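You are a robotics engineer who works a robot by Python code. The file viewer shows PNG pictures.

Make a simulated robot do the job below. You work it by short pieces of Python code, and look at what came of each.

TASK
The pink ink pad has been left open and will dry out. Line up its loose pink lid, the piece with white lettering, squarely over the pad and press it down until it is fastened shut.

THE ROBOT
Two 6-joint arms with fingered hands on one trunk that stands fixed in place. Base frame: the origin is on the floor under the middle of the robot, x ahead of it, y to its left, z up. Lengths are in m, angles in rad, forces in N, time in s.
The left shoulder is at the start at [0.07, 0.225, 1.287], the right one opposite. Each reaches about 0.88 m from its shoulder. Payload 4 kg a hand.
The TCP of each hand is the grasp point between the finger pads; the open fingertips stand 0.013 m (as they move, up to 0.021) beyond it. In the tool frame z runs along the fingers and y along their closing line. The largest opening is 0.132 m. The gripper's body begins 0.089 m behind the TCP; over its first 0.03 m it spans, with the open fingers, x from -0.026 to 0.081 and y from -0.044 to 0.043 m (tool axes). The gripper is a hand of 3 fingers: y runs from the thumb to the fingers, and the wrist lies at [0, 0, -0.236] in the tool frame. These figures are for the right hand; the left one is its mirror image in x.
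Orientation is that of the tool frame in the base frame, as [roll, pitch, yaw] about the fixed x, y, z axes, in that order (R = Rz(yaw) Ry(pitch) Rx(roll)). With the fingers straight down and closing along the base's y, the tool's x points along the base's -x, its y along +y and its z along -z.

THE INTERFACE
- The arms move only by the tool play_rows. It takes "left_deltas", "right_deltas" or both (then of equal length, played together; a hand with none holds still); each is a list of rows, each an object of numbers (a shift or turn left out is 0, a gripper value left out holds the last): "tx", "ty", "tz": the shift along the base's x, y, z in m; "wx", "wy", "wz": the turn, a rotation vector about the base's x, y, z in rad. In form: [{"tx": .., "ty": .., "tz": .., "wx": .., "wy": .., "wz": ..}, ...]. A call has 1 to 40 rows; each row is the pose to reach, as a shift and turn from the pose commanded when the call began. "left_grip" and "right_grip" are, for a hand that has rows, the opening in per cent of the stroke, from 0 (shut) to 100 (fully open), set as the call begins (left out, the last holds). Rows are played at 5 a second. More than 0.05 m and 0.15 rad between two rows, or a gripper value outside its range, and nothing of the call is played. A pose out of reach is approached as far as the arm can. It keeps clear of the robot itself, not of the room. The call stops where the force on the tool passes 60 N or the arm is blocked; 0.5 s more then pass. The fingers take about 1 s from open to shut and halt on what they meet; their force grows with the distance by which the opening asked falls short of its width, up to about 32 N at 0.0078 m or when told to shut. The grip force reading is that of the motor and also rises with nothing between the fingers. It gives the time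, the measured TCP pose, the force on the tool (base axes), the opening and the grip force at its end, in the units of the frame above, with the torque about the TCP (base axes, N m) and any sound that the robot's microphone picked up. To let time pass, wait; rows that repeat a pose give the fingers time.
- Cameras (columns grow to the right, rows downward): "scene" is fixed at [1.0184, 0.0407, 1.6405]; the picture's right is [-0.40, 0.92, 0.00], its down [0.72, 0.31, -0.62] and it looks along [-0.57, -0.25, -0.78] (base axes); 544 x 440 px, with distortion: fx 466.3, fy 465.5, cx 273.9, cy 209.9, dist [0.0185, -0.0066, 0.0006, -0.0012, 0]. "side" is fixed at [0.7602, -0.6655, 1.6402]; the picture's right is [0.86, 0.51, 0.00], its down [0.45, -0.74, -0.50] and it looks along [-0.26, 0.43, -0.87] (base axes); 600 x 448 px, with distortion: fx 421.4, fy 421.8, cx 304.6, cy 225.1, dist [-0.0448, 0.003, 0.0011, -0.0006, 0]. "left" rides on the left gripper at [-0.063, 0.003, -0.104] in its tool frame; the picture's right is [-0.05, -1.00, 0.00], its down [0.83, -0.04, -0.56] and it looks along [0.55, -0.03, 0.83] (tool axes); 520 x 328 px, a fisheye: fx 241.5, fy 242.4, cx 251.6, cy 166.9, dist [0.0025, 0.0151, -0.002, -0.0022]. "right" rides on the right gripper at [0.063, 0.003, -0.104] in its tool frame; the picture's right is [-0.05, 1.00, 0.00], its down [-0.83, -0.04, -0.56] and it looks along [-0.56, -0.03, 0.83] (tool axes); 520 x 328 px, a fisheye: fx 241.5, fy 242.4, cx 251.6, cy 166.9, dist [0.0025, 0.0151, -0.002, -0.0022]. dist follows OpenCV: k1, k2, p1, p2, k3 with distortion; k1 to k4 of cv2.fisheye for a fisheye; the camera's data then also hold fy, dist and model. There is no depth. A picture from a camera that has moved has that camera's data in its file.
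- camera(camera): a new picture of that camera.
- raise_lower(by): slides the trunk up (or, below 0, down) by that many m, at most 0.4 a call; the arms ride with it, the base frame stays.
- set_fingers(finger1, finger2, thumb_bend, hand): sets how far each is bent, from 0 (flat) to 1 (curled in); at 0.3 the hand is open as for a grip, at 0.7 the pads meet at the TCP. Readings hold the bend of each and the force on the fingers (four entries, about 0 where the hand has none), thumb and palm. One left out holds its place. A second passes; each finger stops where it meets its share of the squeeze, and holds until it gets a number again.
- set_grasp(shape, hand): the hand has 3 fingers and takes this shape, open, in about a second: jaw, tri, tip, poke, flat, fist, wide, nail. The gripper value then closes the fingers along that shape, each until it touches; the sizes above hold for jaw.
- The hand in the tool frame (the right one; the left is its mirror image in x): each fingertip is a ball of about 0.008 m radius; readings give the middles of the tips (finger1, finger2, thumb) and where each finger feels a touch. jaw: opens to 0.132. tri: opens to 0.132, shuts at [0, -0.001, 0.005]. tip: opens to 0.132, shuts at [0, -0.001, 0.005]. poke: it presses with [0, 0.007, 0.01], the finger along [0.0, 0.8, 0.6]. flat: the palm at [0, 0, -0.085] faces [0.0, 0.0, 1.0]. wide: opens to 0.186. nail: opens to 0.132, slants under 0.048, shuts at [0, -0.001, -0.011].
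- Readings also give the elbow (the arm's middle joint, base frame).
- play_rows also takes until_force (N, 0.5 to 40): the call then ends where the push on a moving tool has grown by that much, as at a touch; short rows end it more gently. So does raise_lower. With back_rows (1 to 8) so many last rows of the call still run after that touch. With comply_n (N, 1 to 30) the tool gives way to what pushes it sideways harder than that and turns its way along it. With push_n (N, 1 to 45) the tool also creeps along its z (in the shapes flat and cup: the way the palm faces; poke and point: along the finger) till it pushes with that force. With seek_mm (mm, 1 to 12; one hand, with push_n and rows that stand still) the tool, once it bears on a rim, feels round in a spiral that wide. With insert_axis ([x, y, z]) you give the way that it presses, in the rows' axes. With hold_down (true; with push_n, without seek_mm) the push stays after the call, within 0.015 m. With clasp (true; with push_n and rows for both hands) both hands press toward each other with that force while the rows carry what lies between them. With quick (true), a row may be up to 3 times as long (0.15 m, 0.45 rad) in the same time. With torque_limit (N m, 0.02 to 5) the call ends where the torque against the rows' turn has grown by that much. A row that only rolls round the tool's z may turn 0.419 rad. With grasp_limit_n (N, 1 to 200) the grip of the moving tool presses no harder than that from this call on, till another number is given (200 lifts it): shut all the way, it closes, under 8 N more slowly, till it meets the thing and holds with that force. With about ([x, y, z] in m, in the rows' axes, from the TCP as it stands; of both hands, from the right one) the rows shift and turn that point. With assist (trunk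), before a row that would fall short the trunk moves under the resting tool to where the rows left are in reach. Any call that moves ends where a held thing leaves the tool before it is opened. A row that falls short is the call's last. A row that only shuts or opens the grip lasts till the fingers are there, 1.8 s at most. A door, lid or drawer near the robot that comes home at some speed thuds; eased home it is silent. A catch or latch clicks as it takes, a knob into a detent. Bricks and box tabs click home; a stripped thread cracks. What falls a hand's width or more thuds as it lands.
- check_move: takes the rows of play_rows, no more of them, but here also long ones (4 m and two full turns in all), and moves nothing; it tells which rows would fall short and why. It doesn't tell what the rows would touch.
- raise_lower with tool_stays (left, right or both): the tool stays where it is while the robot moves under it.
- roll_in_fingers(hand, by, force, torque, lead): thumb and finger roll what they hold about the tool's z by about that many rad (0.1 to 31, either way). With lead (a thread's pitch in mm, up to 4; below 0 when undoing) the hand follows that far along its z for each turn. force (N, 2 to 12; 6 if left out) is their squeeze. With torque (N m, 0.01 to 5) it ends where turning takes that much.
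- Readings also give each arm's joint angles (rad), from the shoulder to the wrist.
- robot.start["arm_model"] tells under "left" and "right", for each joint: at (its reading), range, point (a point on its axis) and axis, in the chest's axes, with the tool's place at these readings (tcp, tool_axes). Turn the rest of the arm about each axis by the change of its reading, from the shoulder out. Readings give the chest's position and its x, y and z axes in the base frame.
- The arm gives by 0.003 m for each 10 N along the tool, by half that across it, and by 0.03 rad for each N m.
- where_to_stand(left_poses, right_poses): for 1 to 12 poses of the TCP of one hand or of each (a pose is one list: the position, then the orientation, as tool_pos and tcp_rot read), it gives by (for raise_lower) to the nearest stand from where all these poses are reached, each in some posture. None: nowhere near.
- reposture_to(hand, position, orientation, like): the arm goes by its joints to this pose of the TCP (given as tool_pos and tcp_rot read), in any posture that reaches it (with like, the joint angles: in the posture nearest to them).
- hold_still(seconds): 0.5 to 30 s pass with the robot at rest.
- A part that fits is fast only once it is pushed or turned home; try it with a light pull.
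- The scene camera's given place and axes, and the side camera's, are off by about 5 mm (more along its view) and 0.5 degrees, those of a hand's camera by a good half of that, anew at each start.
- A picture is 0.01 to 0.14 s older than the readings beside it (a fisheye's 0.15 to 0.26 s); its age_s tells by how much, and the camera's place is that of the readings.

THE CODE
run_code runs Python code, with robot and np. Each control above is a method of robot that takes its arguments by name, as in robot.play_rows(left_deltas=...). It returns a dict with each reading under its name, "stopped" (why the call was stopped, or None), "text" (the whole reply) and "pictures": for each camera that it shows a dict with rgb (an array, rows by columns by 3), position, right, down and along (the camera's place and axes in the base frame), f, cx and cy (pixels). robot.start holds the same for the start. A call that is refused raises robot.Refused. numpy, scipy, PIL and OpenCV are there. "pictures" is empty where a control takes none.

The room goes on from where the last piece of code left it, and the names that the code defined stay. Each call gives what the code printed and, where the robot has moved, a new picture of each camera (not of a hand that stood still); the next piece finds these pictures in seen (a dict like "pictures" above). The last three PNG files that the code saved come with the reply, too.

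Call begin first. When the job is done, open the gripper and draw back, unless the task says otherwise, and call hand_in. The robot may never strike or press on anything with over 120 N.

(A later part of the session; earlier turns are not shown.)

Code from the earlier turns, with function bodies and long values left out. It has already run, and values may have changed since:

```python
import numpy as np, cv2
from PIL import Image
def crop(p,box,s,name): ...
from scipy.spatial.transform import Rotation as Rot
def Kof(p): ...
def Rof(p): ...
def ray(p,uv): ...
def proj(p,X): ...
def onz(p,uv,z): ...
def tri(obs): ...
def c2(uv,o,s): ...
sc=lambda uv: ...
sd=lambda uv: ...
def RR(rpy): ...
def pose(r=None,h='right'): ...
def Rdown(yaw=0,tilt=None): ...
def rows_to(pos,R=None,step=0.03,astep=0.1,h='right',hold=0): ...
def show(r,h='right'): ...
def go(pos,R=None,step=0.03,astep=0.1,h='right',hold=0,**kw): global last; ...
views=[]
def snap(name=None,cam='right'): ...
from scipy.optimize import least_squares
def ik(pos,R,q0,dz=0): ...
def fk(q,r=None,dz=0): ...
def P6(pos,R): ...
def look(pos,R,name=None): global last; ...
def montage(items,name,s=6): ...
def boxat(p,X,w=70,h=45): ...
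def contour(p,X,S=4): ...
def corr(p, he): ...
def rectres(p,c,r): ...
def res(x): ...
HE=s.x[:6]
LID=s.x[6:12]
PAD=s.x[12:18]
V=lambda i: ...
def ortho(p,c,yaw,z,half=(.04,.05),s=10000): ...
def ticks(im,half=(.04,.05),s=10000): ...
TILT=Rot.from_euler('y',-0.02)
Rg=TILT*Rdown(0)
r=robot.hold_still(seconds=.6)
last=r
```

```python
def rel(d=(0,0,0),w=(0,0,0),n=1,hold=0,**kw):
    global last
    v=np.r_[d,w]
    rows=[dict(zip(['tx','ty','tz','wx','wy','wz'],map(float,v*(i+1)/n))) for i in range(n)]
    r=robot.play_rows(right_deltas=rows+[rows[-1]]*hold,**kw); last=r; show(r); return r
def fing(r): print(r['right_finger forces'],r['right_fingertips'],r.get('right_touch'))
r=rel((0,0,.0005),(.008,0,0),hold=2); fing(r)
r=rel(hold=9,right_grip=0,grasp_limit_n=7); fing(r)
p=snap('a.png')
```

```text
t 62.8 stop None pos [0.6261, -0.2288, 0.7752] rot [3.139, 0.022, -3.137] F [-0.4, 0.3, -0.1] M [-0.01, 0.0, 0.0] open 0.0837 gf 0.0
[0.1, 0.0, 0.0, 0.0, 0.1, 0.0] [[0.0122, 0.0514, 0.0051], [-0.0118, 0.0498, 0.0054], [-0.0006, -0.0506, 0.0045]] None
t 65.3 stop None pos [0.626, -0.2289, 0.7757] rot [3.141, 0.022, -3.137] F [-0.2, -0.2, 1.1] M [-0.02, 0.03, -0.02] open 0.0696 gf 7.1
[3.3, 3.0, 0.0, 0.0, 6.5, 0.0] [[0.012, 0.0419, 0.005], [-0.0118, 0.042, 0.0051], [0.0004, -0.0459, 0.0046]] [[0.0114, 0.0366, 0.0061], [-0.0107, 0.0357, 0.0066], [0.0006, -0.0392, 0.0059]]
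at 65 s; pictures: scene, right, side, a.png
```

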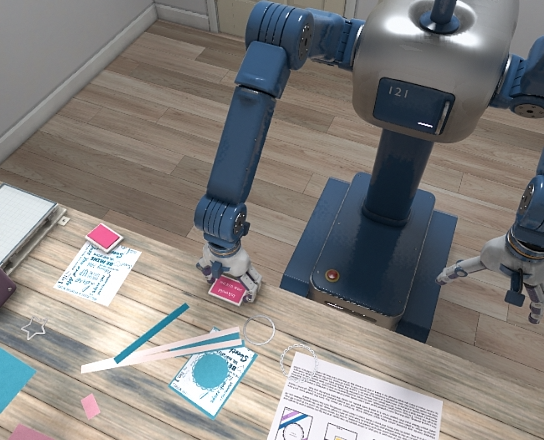

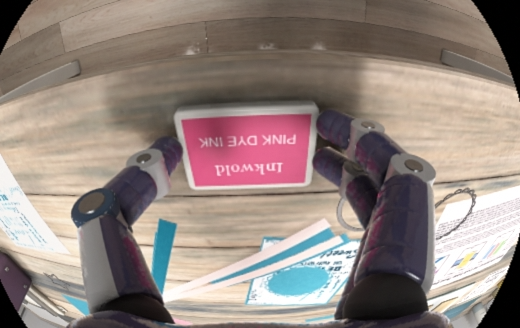

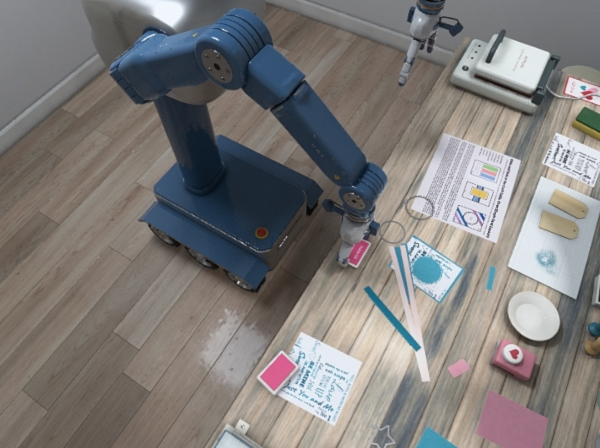

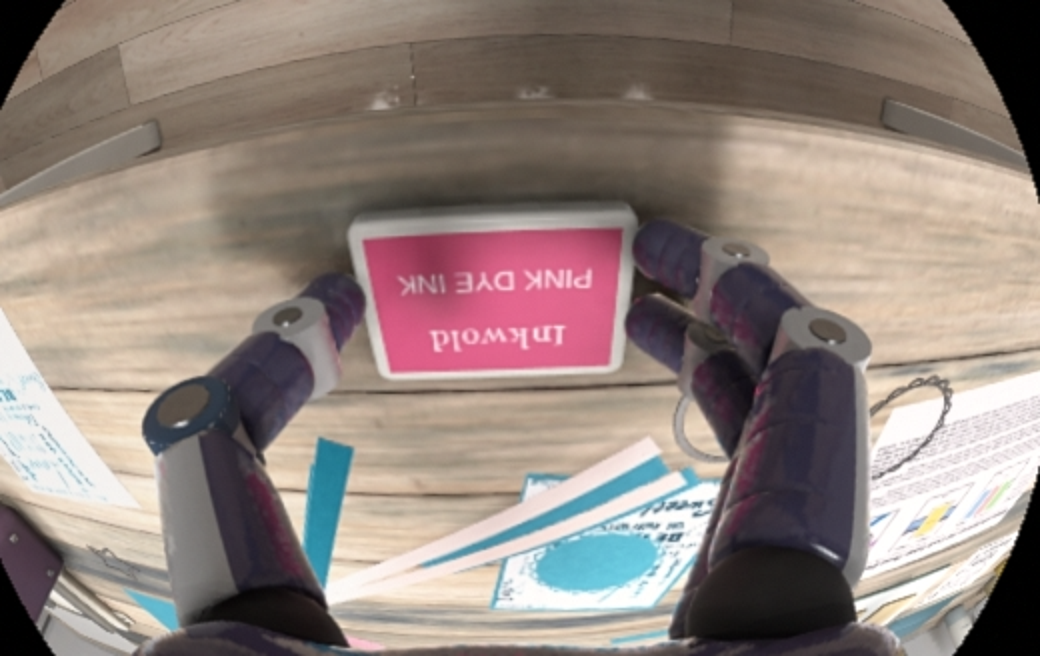

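```python
def rect_pts_res(p,c,T,w,l):
    # T: x,y,z, rotvec ; residual in px
    R=Rot.from_rotvec(T[3:6]).as_matrix(); d=ray(p,c)@R; o=(p['position']-T[:3])@R
    t=-o[2]/d[:,2]; X=o+d*t[:,None]
    return np.maximum(abs(X[:,0])-w/2,abs(X[:,1])-l/2)/t*241
def fit6(p,X0,yaw0,w,l,c=None):
    c=contour(p,X0) if c is None else c
    s=least_squares(lambda T:rect_pts_res(p,c,T,w,l),np.r_[X0,0,0,yaw0],x_scale=.01,loss='soft_l1',f_scale=.3)
    return s.x,np.sqrt(np.mean(s.fun**2))
pg=corr(views[-1],HE)
Tg,e=fit6(pg,LID[:3],0,LID[4],LID[5]); print('on table',Tg,e)
def incam(p,T): return (T[:3]-p['position'])@Rof(p),Rot.from_matrix(Rof(p).T)*Rot.from_rotvec(T[3:])
print(incam(pg,Tg)[0],incam(pg,Tg)[1].as_rotvec())
r=rel((0,0,.008),n=4,hold=1); fing(r)
r=rel((0,0,.032),n=5,hold=3); fing(r)
robot.hold_still(seconds=.5)
p=corr(snap('a.png'),HE)
T,e=fit6(p,LID[:3]+[0,0,.04],0,LID[4],LID[5]); print('lifted',T,e)
print(incam(p,T)[0],incam(p,T)[1].as_rotvec())
```

```text
on table [ 0.6319 -0.2288  0.7713  0.      0.002  -0.001 ] 0.1307462130726767
[-0.0023 -0.0074  0.1268] [-1.9038 -1.8258 -0.5901]
t 66.4 stop None pos [0.623, -0.2289, 0.782] rot [3.139, 0.021, -3.136] F [0.1, 0.1, 0.0] M [0.0, 0.01, -0.04] open 0.0696 gf 7.3
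[3.0, 2.9, 0.1, 0.0, 5.2, 0.0] [[0.012, 0.0419, 0.005], [-0.0123, 0.0413, 0.0059], [0.0003, -0.0446, 0.0042]] [[0.012, 0.0354, 0.0061], [-0.0115, 0.0353, 0.0075], [0.0007, -0.0392, 0.0077]]
t 68.1 stop None pos [0.626, -0.2293, 0.8152] rot [3.138, 0.021, -3.135] F [0.6, 0.9, -0.1] M [0.05, 0.02, 0.01] open 0.0696 gf 7.1
[3.0, 2.9, 0.1, 0.0, 5.2, 0.0] [[0.012, 0.0419, 0.005], [-0.0123, 0.0413, 0.0059], [0.0003, -0.0446, 0.0042]] [[0.0121, 0.0363, 0.0058], [-0.0105, 0.0338, 0.0071], [0.0001, -0.0392, 0.007]]
lifted [ 0.6314 -0.2292  0.8085  0.0186  0.0064 -0.0021] 0.13516146182234184
[-0.0025 -0.0078  0.1274] [-1.8906 -1.8238 -0.5767]
at 69 s; pictures: scene, right, side, a.png
```

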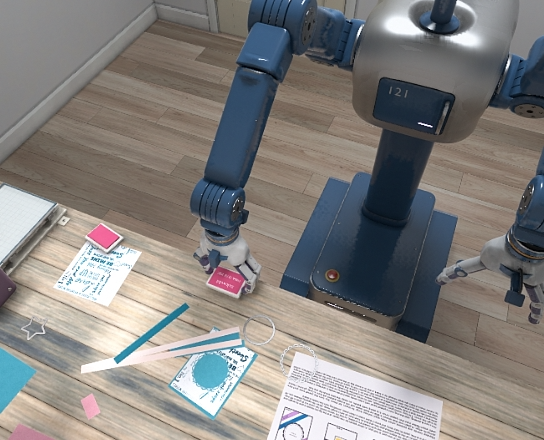

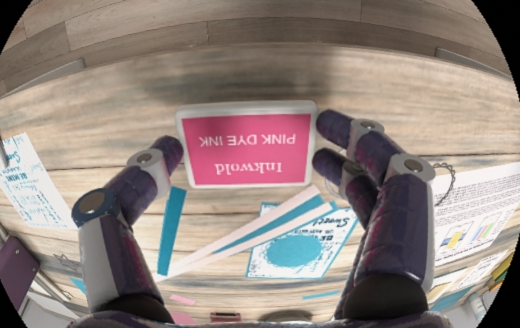

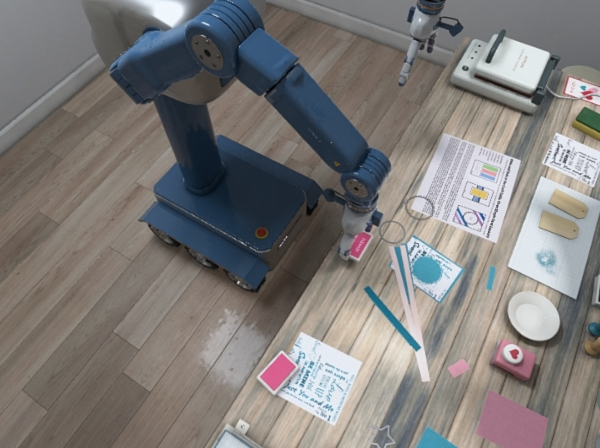

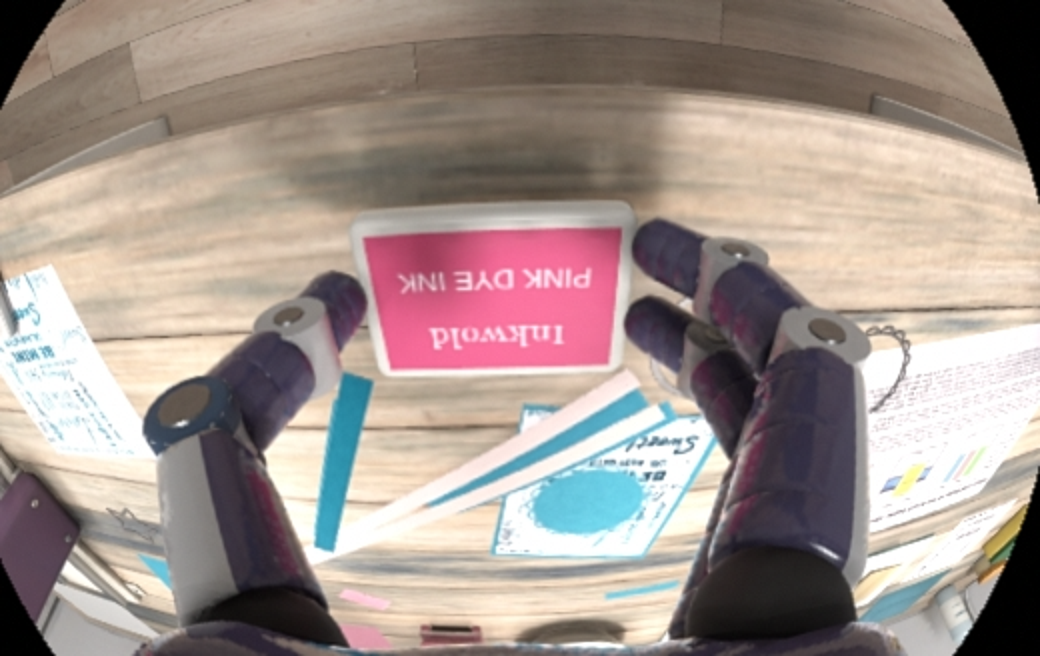

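```python
def fresh():
    global last
    r=robot.hold_still(seconds=.6); last=r
    return snap()
def lidpose(p):
    X0=p['position']+Rof(p)@np.array([-0.0025,-0.0078,0.1274])
    yaw=np.arctan2(p['right'][1],p['right'][0])-np.pi/2+.05
    return fit6(p,X0,yaw,LID[4],LID[5])
def move_lid(T,pos,yaw,step=.02,astep=.05,**kw):
    p0,R0=pose(); dR=Rot.from_euler('z',yaw)*Rot.from_rotvec(T[3:]).inv()
    return go(np.array(pos)+dR.apply(p0-T[:3]),dR*R0,step=step,astep=astep,**kw)
r=move_lid(T,[.62,-.46,.825],-.15,hold=1)
p=corr(fresh(),HE);T,e=lidpose(p);print(T,e,incam(p,T)[0])
r=move_lid(T,[PAD[0],PAD[1],.82],PAD[3],step=.012,hold=2); print(r['text'])
p=corr(fresh(),HE);T,e=lidpose(p);print(T,e,incam(p,T)[0])
crop(p,(140,50,370,220),5,'a.png')
```

```text
t 72.0 stop stopped in row 13 (right hand): the held thing left the tool; the commanded pose is now the measured one pos [0.6132, -0.458, 0.8306] rot [-3.13, 0.026, 2.999] F [0.4, -0.1, 0.2] M [-0.01, 0.01, 0.05] open 0.0421 gf 0.0
Traceback (most recent call last):
  File "code17", line 9, in fit6
    s=least_squares(lambda T:rect_pts_res(p,c,T,w,l),np.r_[X0,0,0,yaw0],x_scale=.01,loss='soft_l1',f_scale=.3)
  File "code17", line 9, in <lambda>
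    s=least_squares(lambda T:rect_pts_res(p,c,T,w,l),np.r_[X0,0,0,yaw0],x_scale=.01,loss='soft_l1',f_scale=.3)
                             ~~~~~~~~~~~~^^^^^^^^^^^
  File "code17", line 4, in rect_pts_res
    R=Rot.from_rotvec(T[3:6]).as_matrix(); d=ray(p,c)@R; o=(p['position']-T[:3])@R
                                             ~~~^^^^^
  File "code2", line 6, in ray
    uv=np.array(uv,float).reshape(-1,1,2)
ValueError: cannot reshape array of size 1 into shape (1,2)
at 73 s; pictures: scene, right, side
```

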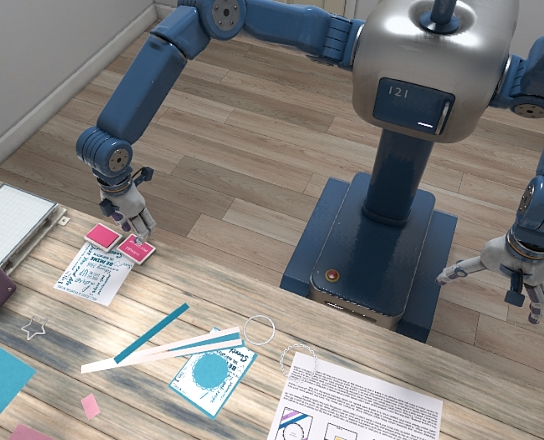

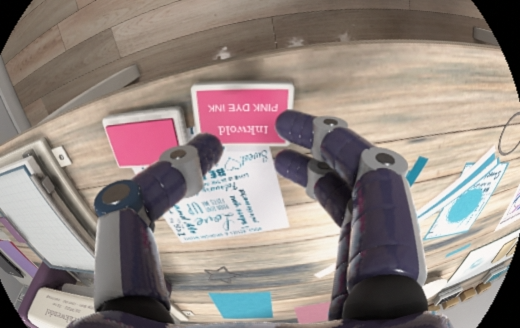

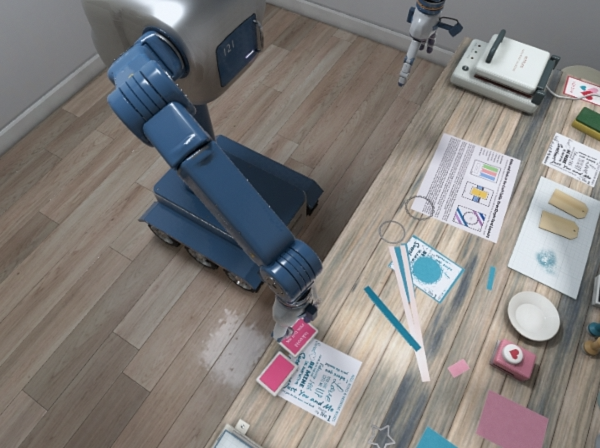

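```python
r=rel(hold=5,right_grip=100); 
n0=len(views)
look([.61,-.49,.84],Rdown(-.2),'a.png')
look([.55,-.49,.83],Rdown(-.2),'b.png')
for i in (n0,n0+1):
    p=corr(views[i],HE)
    print('lid',fit6(p,np.array([.612,-.467,.771]),-.15,LID[4],LID[5]))
    print('pad',fit6(p,PAD[:3],PAD[3],PAD[4],PAD[5]))
```

```text
t 75.6 stop None pos [0.6132, -0.458, 0.8305] rot [-3.13, 0.026, 2.999] F [-0.3, -0.2, 1.5] M [0.03, 0.0, 0.04] open 0.1312 gf 0.1
t 76.6 stop None pos [0.6112, -0.4902, 0.8414] rot [3.139, -0.001, 2.94] F [-0.3, -0.7, -0.4] M [0.0, -0.02, 0.01] open 0.1312 gf 0.1
t 78.5 stop None pos [0.5508, -0.4897, 0.8265] rot [3.141, 0.0, 2.944] F [0.5, 0.3, -0.1] M [0.01, 0.02, -0.01] open 0.1312 gf 0.1
lid (array([ 0.6227, -0.4665,  0.7698,  0.0026, -0.012 , -0.1824]), np.float64(0.14053248833764798))
pad (array([ 0.6269, -0.5512,  0.7718, -0.0136,  0.0062, -0.145 ]), np.float64(0.15829431522543558))
lid (array([ 0.6209, -0.4652,  0.7703, -0.0077, -0.0033, -0.1865]), np.float64(0.1502565579625354))
pad (array([ 0.6251, -0.5495,  0.7732, -0.0014, -0.0198, -0.136 ]), np.float64(0.21687626316227815))
at 79 s; pictures: scene, right, side, a.png, b.png
```

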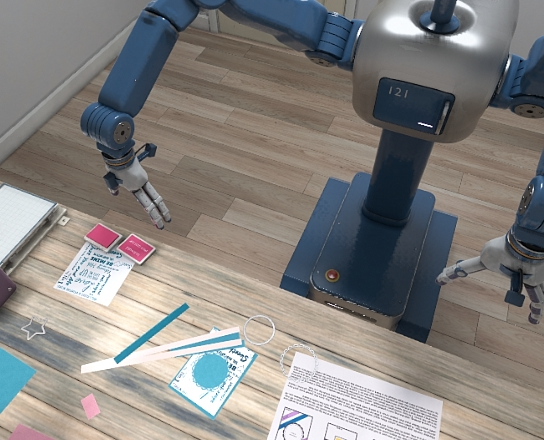

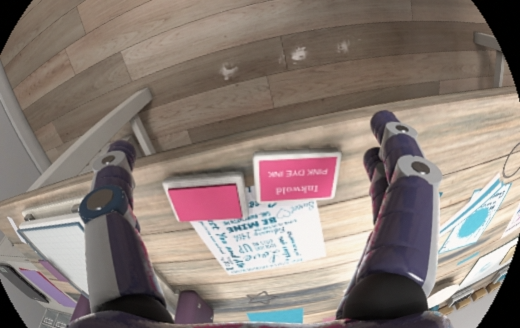

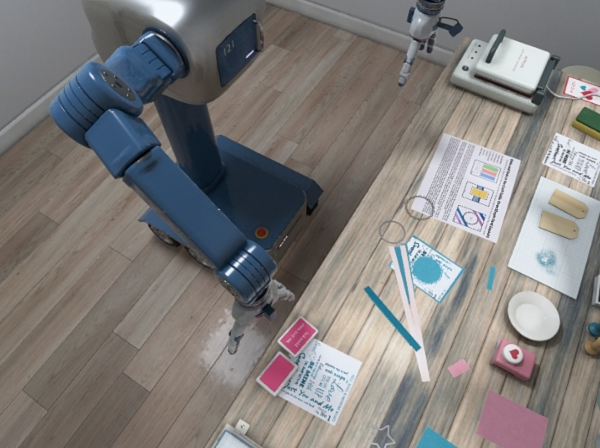

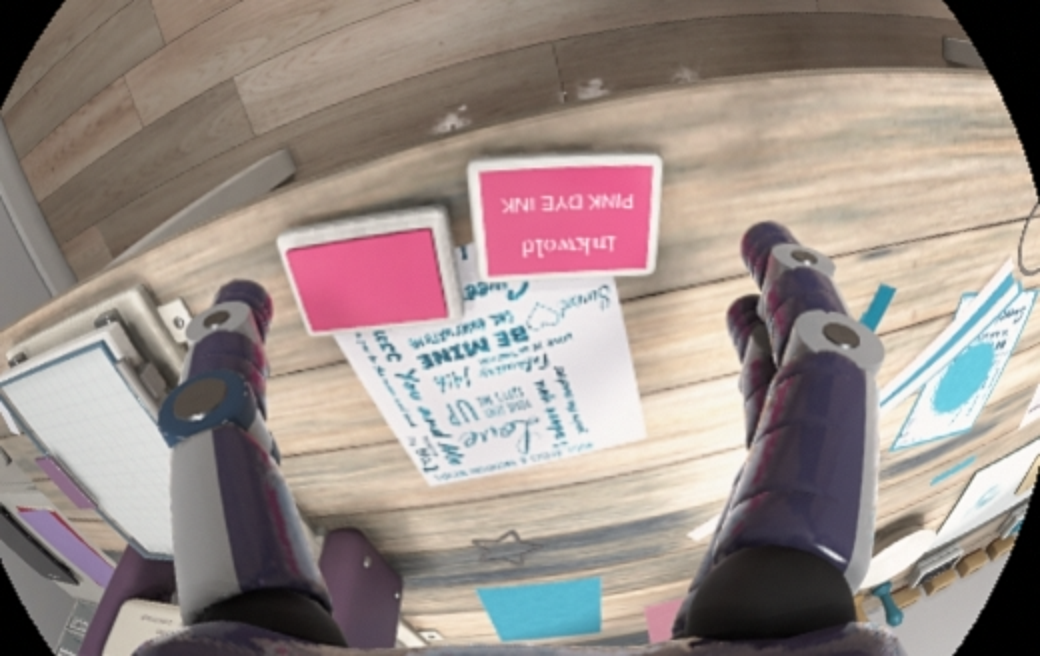

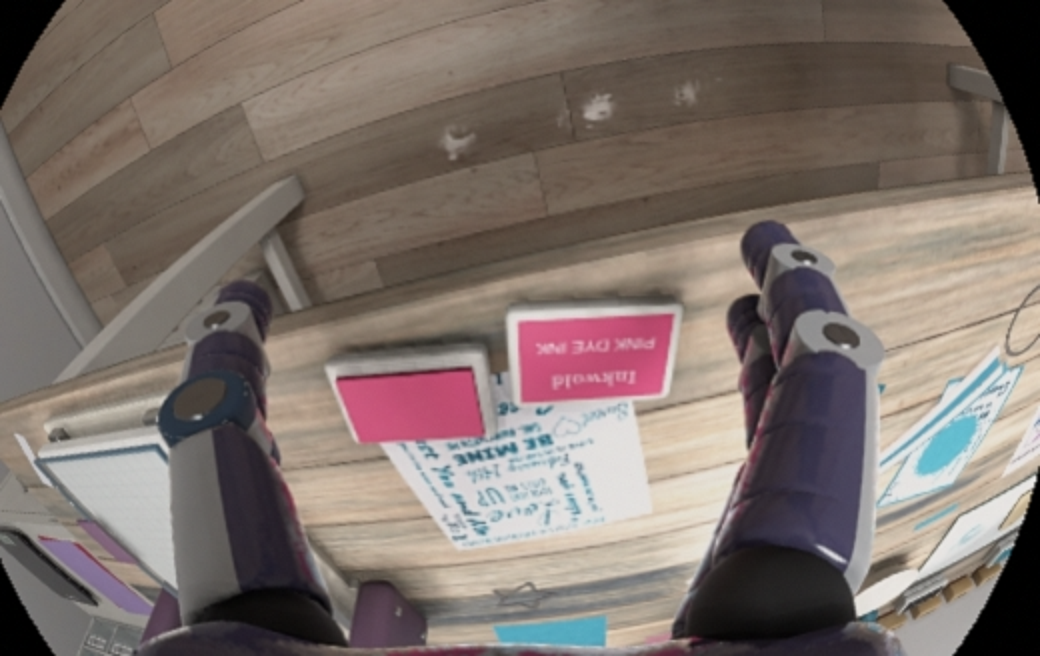

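```python
go([.58,-.42,.86],Rdown(-.2),hold=1)
items=[]
r=robot.set_grasp(shape='nail',hand='right'); last=r
for g in (60,45,40,36,30,20):
    r=rel(hold=5,right_grip=g,grasp_limit_n=200); print(g,r['right_fingertips'],r['right_bend'])
    items.append(snap())
M=np.vstack([np.hstack([items[k]['rgb'][60:300,90:430] for k in ii]) for ii in ((0,1),(2,3),(4,5))])
Image.fromarray(M).resize((1360,1440),Image.BICUBIC).save('a.png')
```

```text
t 80.2 stop None pos [0.5794, -0.4202, 0.862] rot [3.141, -0.002, 2.944] F [0.2, 0.2, -0.5] M [0.02, 0.02, 0.05] open 0.1312 gf 0.1
t 83.6 stop None pos [0.5794, -0.4201, 0.8622] rot [3.141, -0.002, 2.944] F [0.0, 0.4, 1.0] M [-0.03, -0.03, 0.04] open 0.0781 gf 0.0
60 [[0.012, 0.0475, 0.0058], [-0.0118, 0.0468, 0.006], [-0.0002, -0.0497, 0.0032]] [0.46, 0.46, 0.47]
t 85.8 stop None pos [0.5794, -0.42, 0.8622] rot [3.141, -0.002, 2.944] F [-0.3, 0.2, -1.5] M [-0.01, -0.01, 0.02] open 0.0583 gf 0.1
45 [[0.013, 0.0378, -0.0023], [-0.012, 0.0384, -0.0031], [-0.0005, -0.038, -0.0041]] [0.53, 0.53, 0.42]
t 87.6 stop None pos [0.5794, -0.4201, 0.8622] rot [3.141, -0.002, 2.944] F [0.0, 0.3, 0.8] M [0.03, 0.03, 0.03] open 0.051 gf 0.1
40 [[0.0118, 0.0336, -0.0082], [-0.0126, 0.0342, -0.0085], [-0.0003, -0.0349, -0.0091]] [0.57, 0.57, 0.42]
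t 89.0 stop None pos [0.5794, -0.4201, 0.8622] rot [3.141, -0.002, 2.944] F [-0.4, 0.1, 0.3] M [-0.03, 0.02, 0.0] open 0.0484 gf 0.1
36 [[0.0124, 0.0314, -0.0107], [-0.0119, 0.0305, -0.0116], [-0.0006, -0.033, -0.0124]] [0.59, 0.59, 0.42]
t 90.6 stop None pos [0.5794, -0.4201, 0.8622] rot [3.141, -0.002, 2.944] F [-0.3, -0.4, -0.2] M [0.01, 0.03, 0.02] open 0.0385 gf 0.1
30 [[0.0114, 0.0266, -0.011], [-0.0122, 0.027, -0.0113], [-0.0003, -0.0291, -0.0112]] [0.63, 0.63, 0.46]
t 92.6 stop None pos [0.5794, -0.4201, 0.8622] rot [3.141, -0.002, 2.944] F [0.3, -0.5, 0.6] M [0.02, 0.0, -0.04] open 0.0248 gf 0.0
20 [[0.0119, 0.021, -0.0106], [-0.012, 0.0217, -0.0108], [-0.0002, -0.0219, -0.0122]] [0.68, 0.68, 0.51]
at 93 s; pictures: scene, right, side, a.png
```

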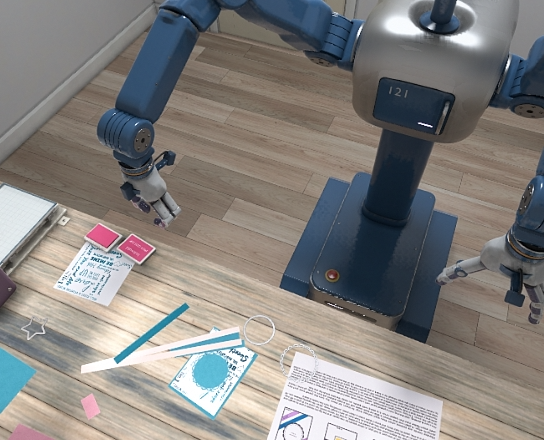

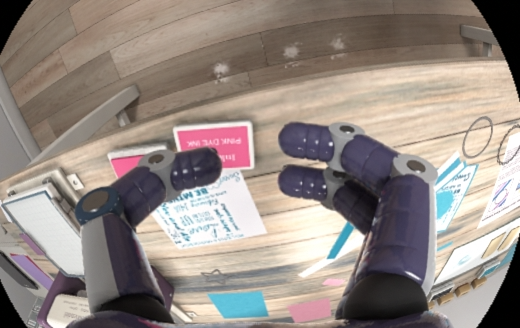

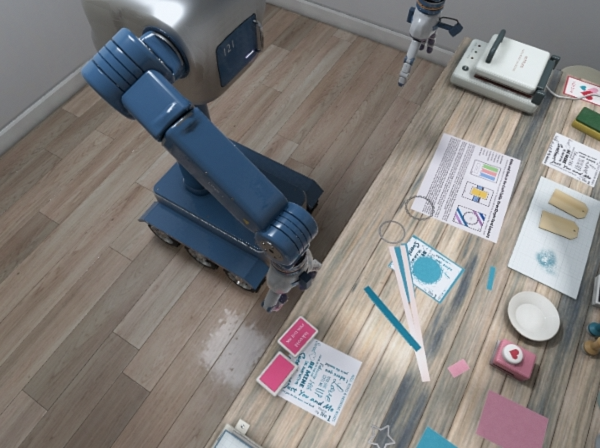

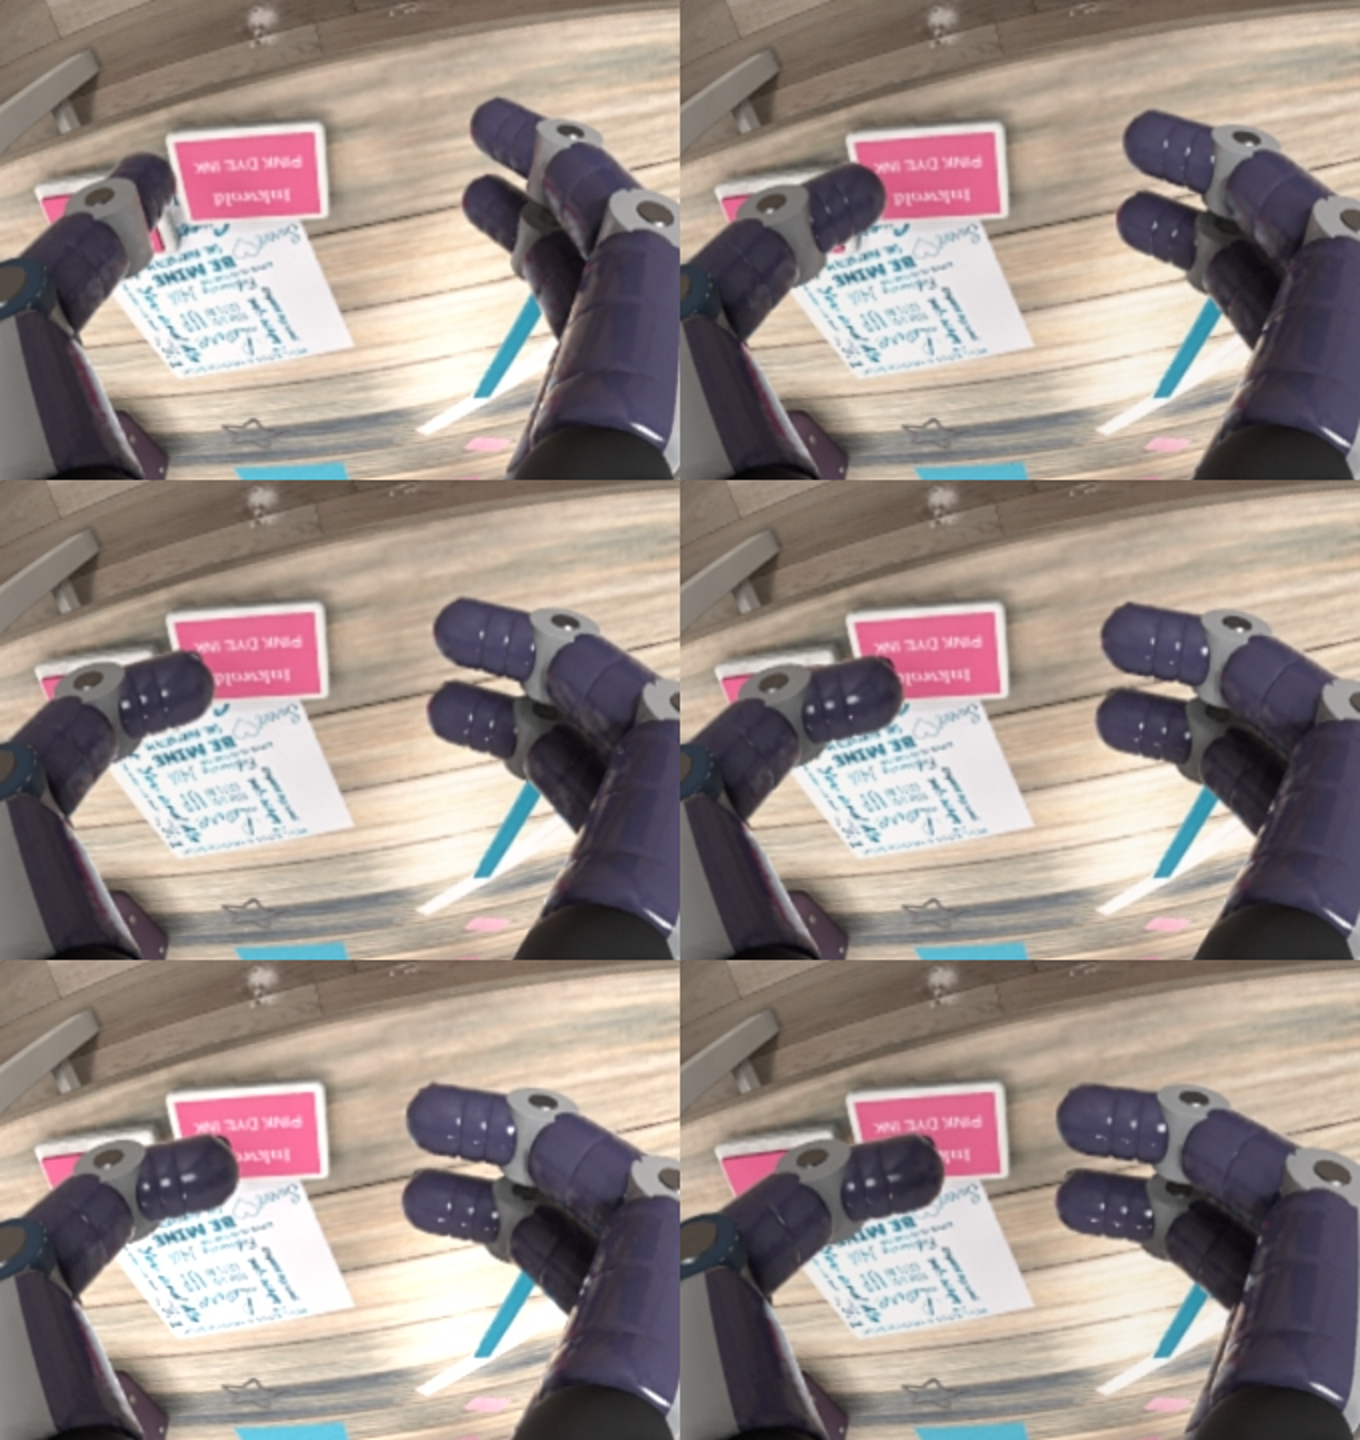

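```python
r=robot.set_grasp(shape='jaw',hand='right'); last=r
def Rgrip(yaw,t=0.015): return Rot.from_euler('z',yaw)*Rot.from_euler('y',-t)*Rdown(-np.pi/2)
L2=np.array([.622,-.466,.7704]);yl=-.185
def ax(yaw): return np.array([np.cos(yaw),np.sin(yaw),0]),np.array([-np.sin(yaw),np.cos(yaw),0])
r=go([.60,-.44,.86],Rgrip(yl),hold=1,right_grip=47)
r=go(L2+ax(yl)[1]*.007+[0,0,.04],Rgrip(yl),hold=2); fing(r); print(r['right_joint angles'])
p=corr(fresh(),HE); crop(p,(0,0,520,328),2,'a.png')
print('lid',fit6(p,L2,yl,LID[4],LID[5]))
print('pad',fit6(p,np.array([.626,-.5505,.7726]),-.14,PAD[4],PAD[5]))
for dx in (0,.003,.006,.009):
    print(dx,robot.check_move(right_deltas=rows_to(np.array([.626+dx,-.5505,.782])+ax(-.14)[1]*.007,Rgrip(-.14)))['text'].split('\n')[0][:130])
```

```text
t 97.3 stop None pos [0.5992, -0.4407, 0.8598] rot [3.133, 0.009, 1.381] F [0.6, 0.3, -0.5] M [-0.01, -0.02, -0.01] open 0.0617 gf 0.1
t 98.5 stop None pos [0.6237, -0.4604, 0.8094] rot [3.128, -0.003, 1.386] F [-0.1, 0.3, 0.4] M [0.03, 0.01, 0.02] open 0.0616 gf 0.1
[0.0, 0.0, 0.0, 0.1, 0.0, 0.0] [[0.0124, 0.039, 0.0054], [-0.0124, 0.0388, 0.0048], [0.0001, -0.0403, 0.004]] None
[2.199, 0.49, 0.0, 1.079, -0.307, -1.051, -0.073]
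lid (array([ 0.6221, -0.4677,  0.7702,  0.0087, -0.0143, -0.1853]), np.float64(0.11735514794101473))
pad (array([ 0.625 , -0.5569,  0.7685, -0.0584, -0.0072, -0.1393]), np.float64(0.2099198575934275))
0 every row is in reach
0.003 every row is in reach
0.006 every row is in reach
0.009 right hand would fall short: row 3 (row 3: the arm is stretched; short by 0.003 m and 0.0 rad; another posture of the arm reaches
at 99 s; pictures: scene, right, side, a.png
```

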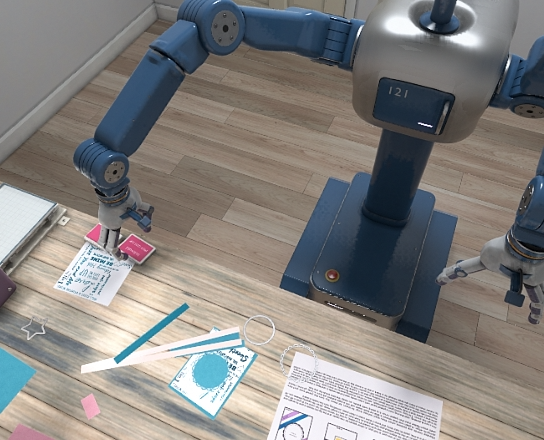

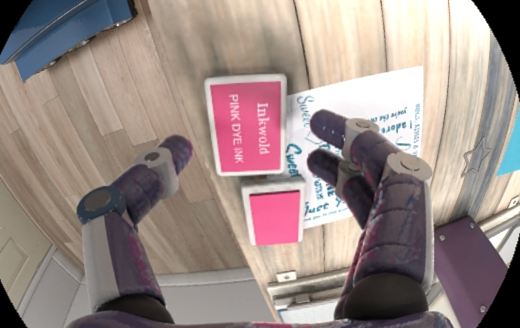

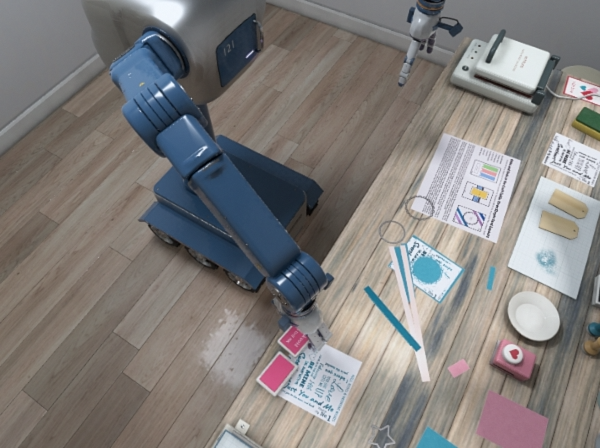

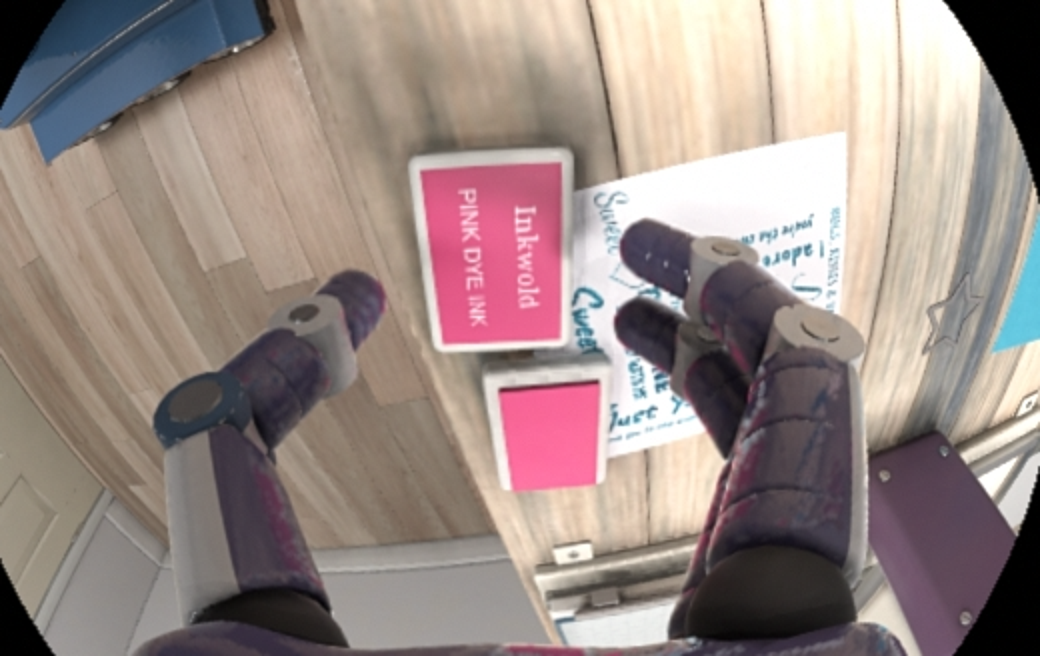

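```python
print('edge',onz(p,[c2((345,200),(0,0),2),c2((420,370),(0,0),2)],.761))
L2=np.array([.622,-.467,.7704])
g=L2+ax(yl)[1]*.007
r=go([g[0]+.0005,g[1],.781],Rgrip(yl),step=.01,hold=2); fing(r)
p=corr(fresh(),HE); crop(p,(0,0,520,328),2,'a.png')
print('lid',fit6(p,L2,yl,LID[4],LID[5]))
r=rel((0,0,-.011),n=20,until_force=3); fing(r)
r=robot.hold_still(seconds=.6); last=r; show(r); fing(r)
```

```text
edge [[ 0.5774 -0.4365  0.761 ]
 [ 0.5798 -0.5109  0.761 ]]
t 100.1 stop None pos [0.6245, -0.459, 0.7808] rot [3.127, -0.003, 1.385] F [0.7, -1.2, 0.3] M [-0.01, -0.03, 0.01] open 0.0616 gf 0.0
[0.0, 0.1, 0.0, 0.1, 0.1, 0.0] [[0.0124, 0.039, 0.0054], [-0.0124, 0.0388, 0.0048], [0.0001, -0.0403, 0.004]] None
lid (array([ 0.6235, -0.4671,  0.7702,  0.0071, -0.0128, -0.1852]), np.float64(0.13696361939904306))
t 104.6 stop stopped in row 17 (right hand): the force on the tool changed by as much as was asked; the commanded pose now lies on the row's line, as far along as the tool got pos [0.6223, -0.4592, 0.7739] rot [3.127, -0.003, 1.385] F [0.8, 0.3, 1.0] M [0.03, 0.01, 0.02] open 0.0611 gf 0.0
[0.0, 0.0, 0.0, 0.0, 0.7, 0.0] [[0.0124, 0.039, 0.0054], [-0.0124, 0.0388, 0.0048], [0.0001, -0.0403, 0.004]] [None, None, [0.0023, -0.044, 0.0141]]
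t 105.2 stop None pos [0.6223, -0.4591, 0.774] rot [3.125, -0.003, 1.385] F [-0.5, 0.0, 1.2] M [0.03, 0.04, 0.01] open 0.0611 gf 0.1
[0.0, 0.0, 0.1, 0.0, 1.2, 0.0] [[0.0124, 0.039, 0.0054], [-0.0124, 0.0388, 0.0048], [0.0001, -0.0403, 0.004]] [None, None, [0.0027, -0.0448, 0.0137]]
at 105 s; pictures: scene, right, side, a.png
```

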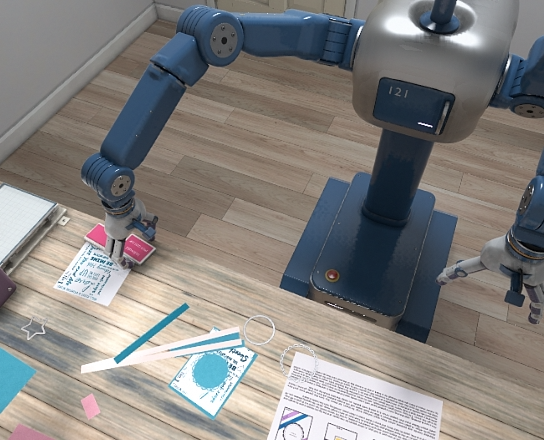

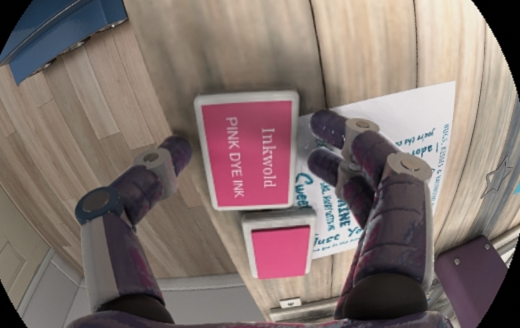

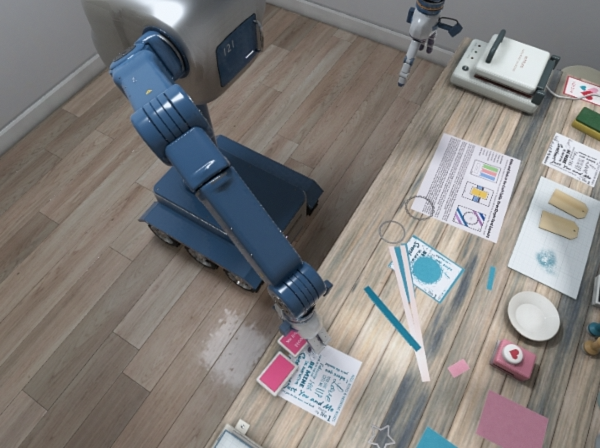

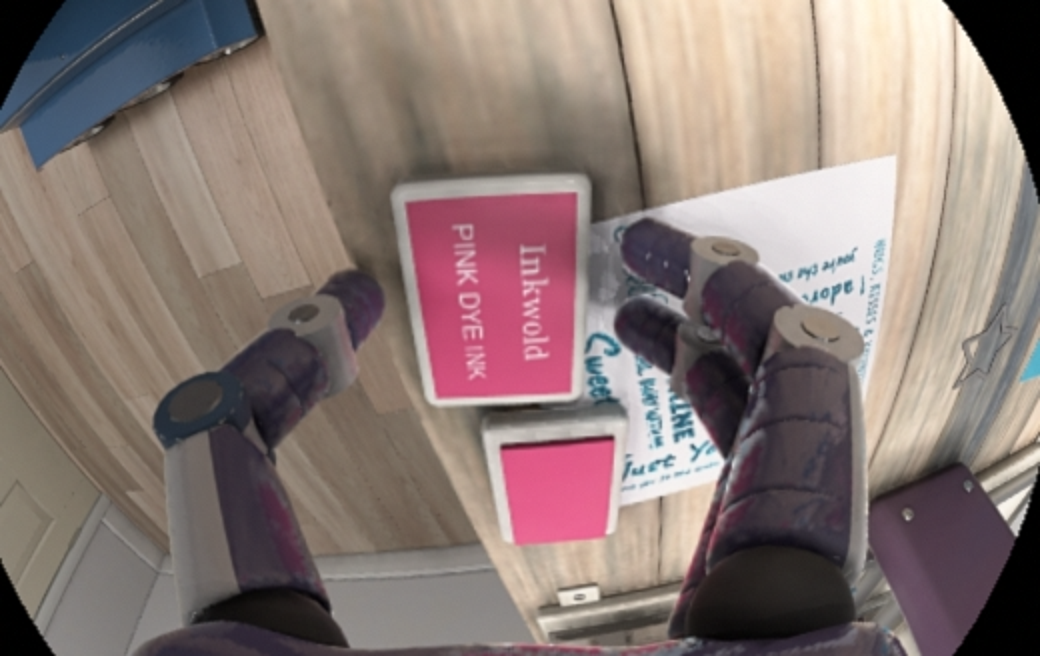

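```python
r=rel((.0007,0,0),hold=8,push_n=5); fing(r)
r=robot.hold_still(seconds=.6); last=r; show(r); fing(r)
p=corr(fresh(),HE); crop(p,(130,60,400,240),4,'a.png')
T,e=fit6(p,L2,yl,LID[4],LID[5]); print(T,e)
p0,R0=pose(); print('lid top centre in tool',R0.inv().apply(T[:3]-p0))
```

```text
t 107.2 stop None pos [0.6232, -0.4584, 0.7733] rot [3.128, 0.002, 1.388] F [0.0, -0.6, 5.5] M [-0.11, -0.05, -0.07] open 0.0615 gf 0.0
[0.0, 0.0, 0.1, 0.1, 1.8, 0.0] [[0.0124, 0.039, 0.0054], [-0.0124, 0.038, 0.0065], [0.0001, -0.0403, 0.004]] [None, None, [-0.0013, -0.044, 0.0139]]
t 107.8 stop None pos [0.6235, -0.4584, 0.7733] rot [3.126, 0.002, 1.388] F [0.0, 0.0, 4.1] M [-0.06, 0.0, -0.03] open 0.062 gf 0.1
[0.0, 0.0, 0.0, 0.1, 1.8, 0.1] [[0.0124, 0.039, 0.0054], [-0.0124, 0.038, 0.0065], [0.0001, -0.0403, 0.004]] [None, None, [0.0001, -0.0452, 0.0137]]
[ 0.622  -0.4662  0.7704  0.0057 -0.0063 -0.1807] 0.13532884749286722
lid top centre in tool [-0.0079 -0.      0.0028]
at 108 s; pictures: scene, side, a.png
```

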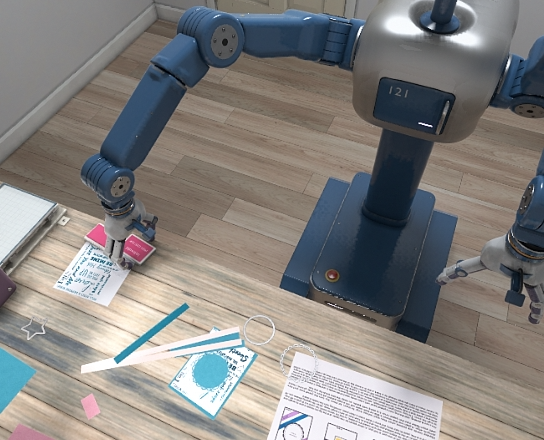

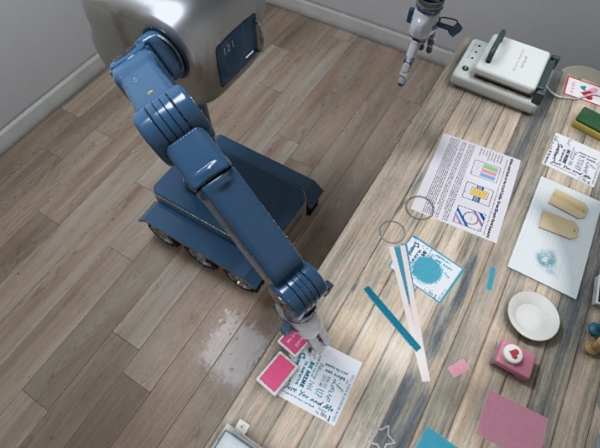

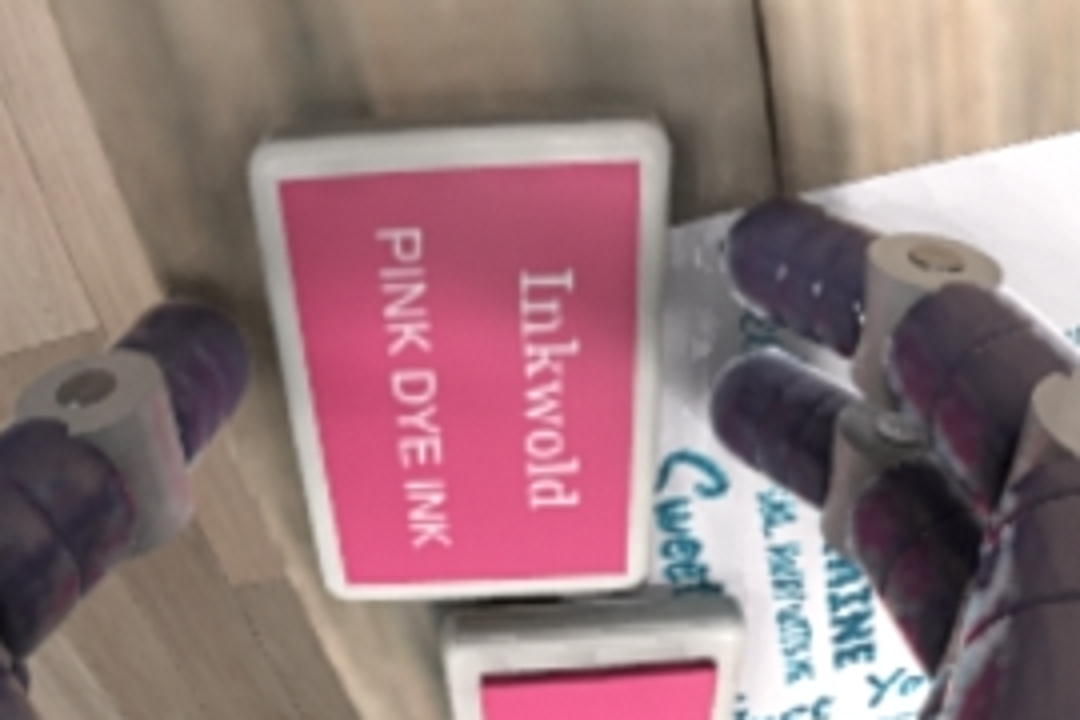

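```python
def intool(p,T):
    p0,R0=pose(); return R0.inv().apply(T[:3]-p0)
def lidpose(p,c0=None):
    X0=p['position']+Rof(p)@np.array([-0.002,-0.001,0.127])
    yaw=np.arctan2(p['right'][1],p['right'][0])+.05
    return fit6(p,X0,yaw,LID[4],LID[5])
def check():
    p=corr(fresh(),HE);T,e=lidpose(p); c,R=incam(p,T)
    print('t',last['time'],'lid',T,round(e,2),'cam',np.round(c*1000,2),R.as_rotvec(),'open',last['right_opening']); return p,T
r=rel(hold=9,right_grip=0,grasp_limit_n=5,push_n=4); fing(r)
p,T=check()
r=rel((0,0,.005),n=4,hold=1); fing(r)
for k in range(3):
    p,T=check(); robot.hold_still(seconds=2)
fing(last)
crop(p,(130,60,400,240),4,'a.png')
```

```text
t 111.4 stop None pos [0.6235, -0.4586, 0.7733] rot [3.132, 0.0, 1.388] F [-1.3, -0.1, 3.7] M [0.01, 0.07, 0.02] open 0.0485 gf 5.0
[2.4, 2.2, 0.0, 0.1, 7.0, 0.1] [[0.013, 0.0306, 0.0055], [-0.0123, 0.0303, 0.0047], [-0.0002, -0.0331, 0.0036]] [[0.0122, 0.0248, 0.0048], [-0.0108, 0.024, 0.0049], [0.0002, -0.0308, 0.0083]]
t 112.0 lid [ 0.6225 -0.4681  0.7711  0.0071 -0.0183 -0.2232] 0.13 cam [ -2.07  -2.4  128.23] [-2.5379  0.0073  0.0113] open 0.0483
t 113.1 stop None pos [0.6231, -0.4581, 0.7772] rot [3.13, 0.0, 1.388] F [1.3, 0.5, -0.4] M [0.0, 0.0, -0.04] open 0.0483 gf 4.8
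[2.5, 2.3, 0.0, 0.0, 4.6, 0.0] [[0.013, 0.0306, 0.0055], [-0.0119, 0.0316, 0.0051], [-0.0002, -0.0331, 0.0036]] [[0.0118, 0.0249, 0.0049], [-0.0115, 0.024, 0.0047], [0.0001, -0.0265, 0.0064]]
t 113.7 lid [ 0.6221 -0.4672  0.7726  0.0081 -0.0238 -0.2215] 0.13 cam [ -2.03  -2.51 128.4 ] [-2.537   0.0078  0.0156] open 0.0483
t 116.3 lid [ 0.6221 -0.4672  0.7726  0.0082 -0.0238 -0.2213] 0.14 cam [ -2.03  -2.51 128.37] [-2.5368  0.0079  0.0156] open 0.0483
t 118.9 lid [ 0.6221 -0.4672  0.7725  0.0078 -0.024  -0.2218] 0.14 cam [ -2.05  -2.51 128.39] [-2.5372  0.0072  0.0158] open 0.0483
[2.6, 2.1, 0.1, 0.0, 4.6, 0.0] [[0.013, 0.0306, 0.0055], [-0.0119, 0.0316, 0.0051], [-0.0002, -0.0331, 0.0036]] [[0.0116, 0.0247, 0.0051], [-0.0108, 0.0235, 0.0052], [0.0005, -0.0271, 0.0056]]
at 121 s; pictures: scene, right, side, a.png
```

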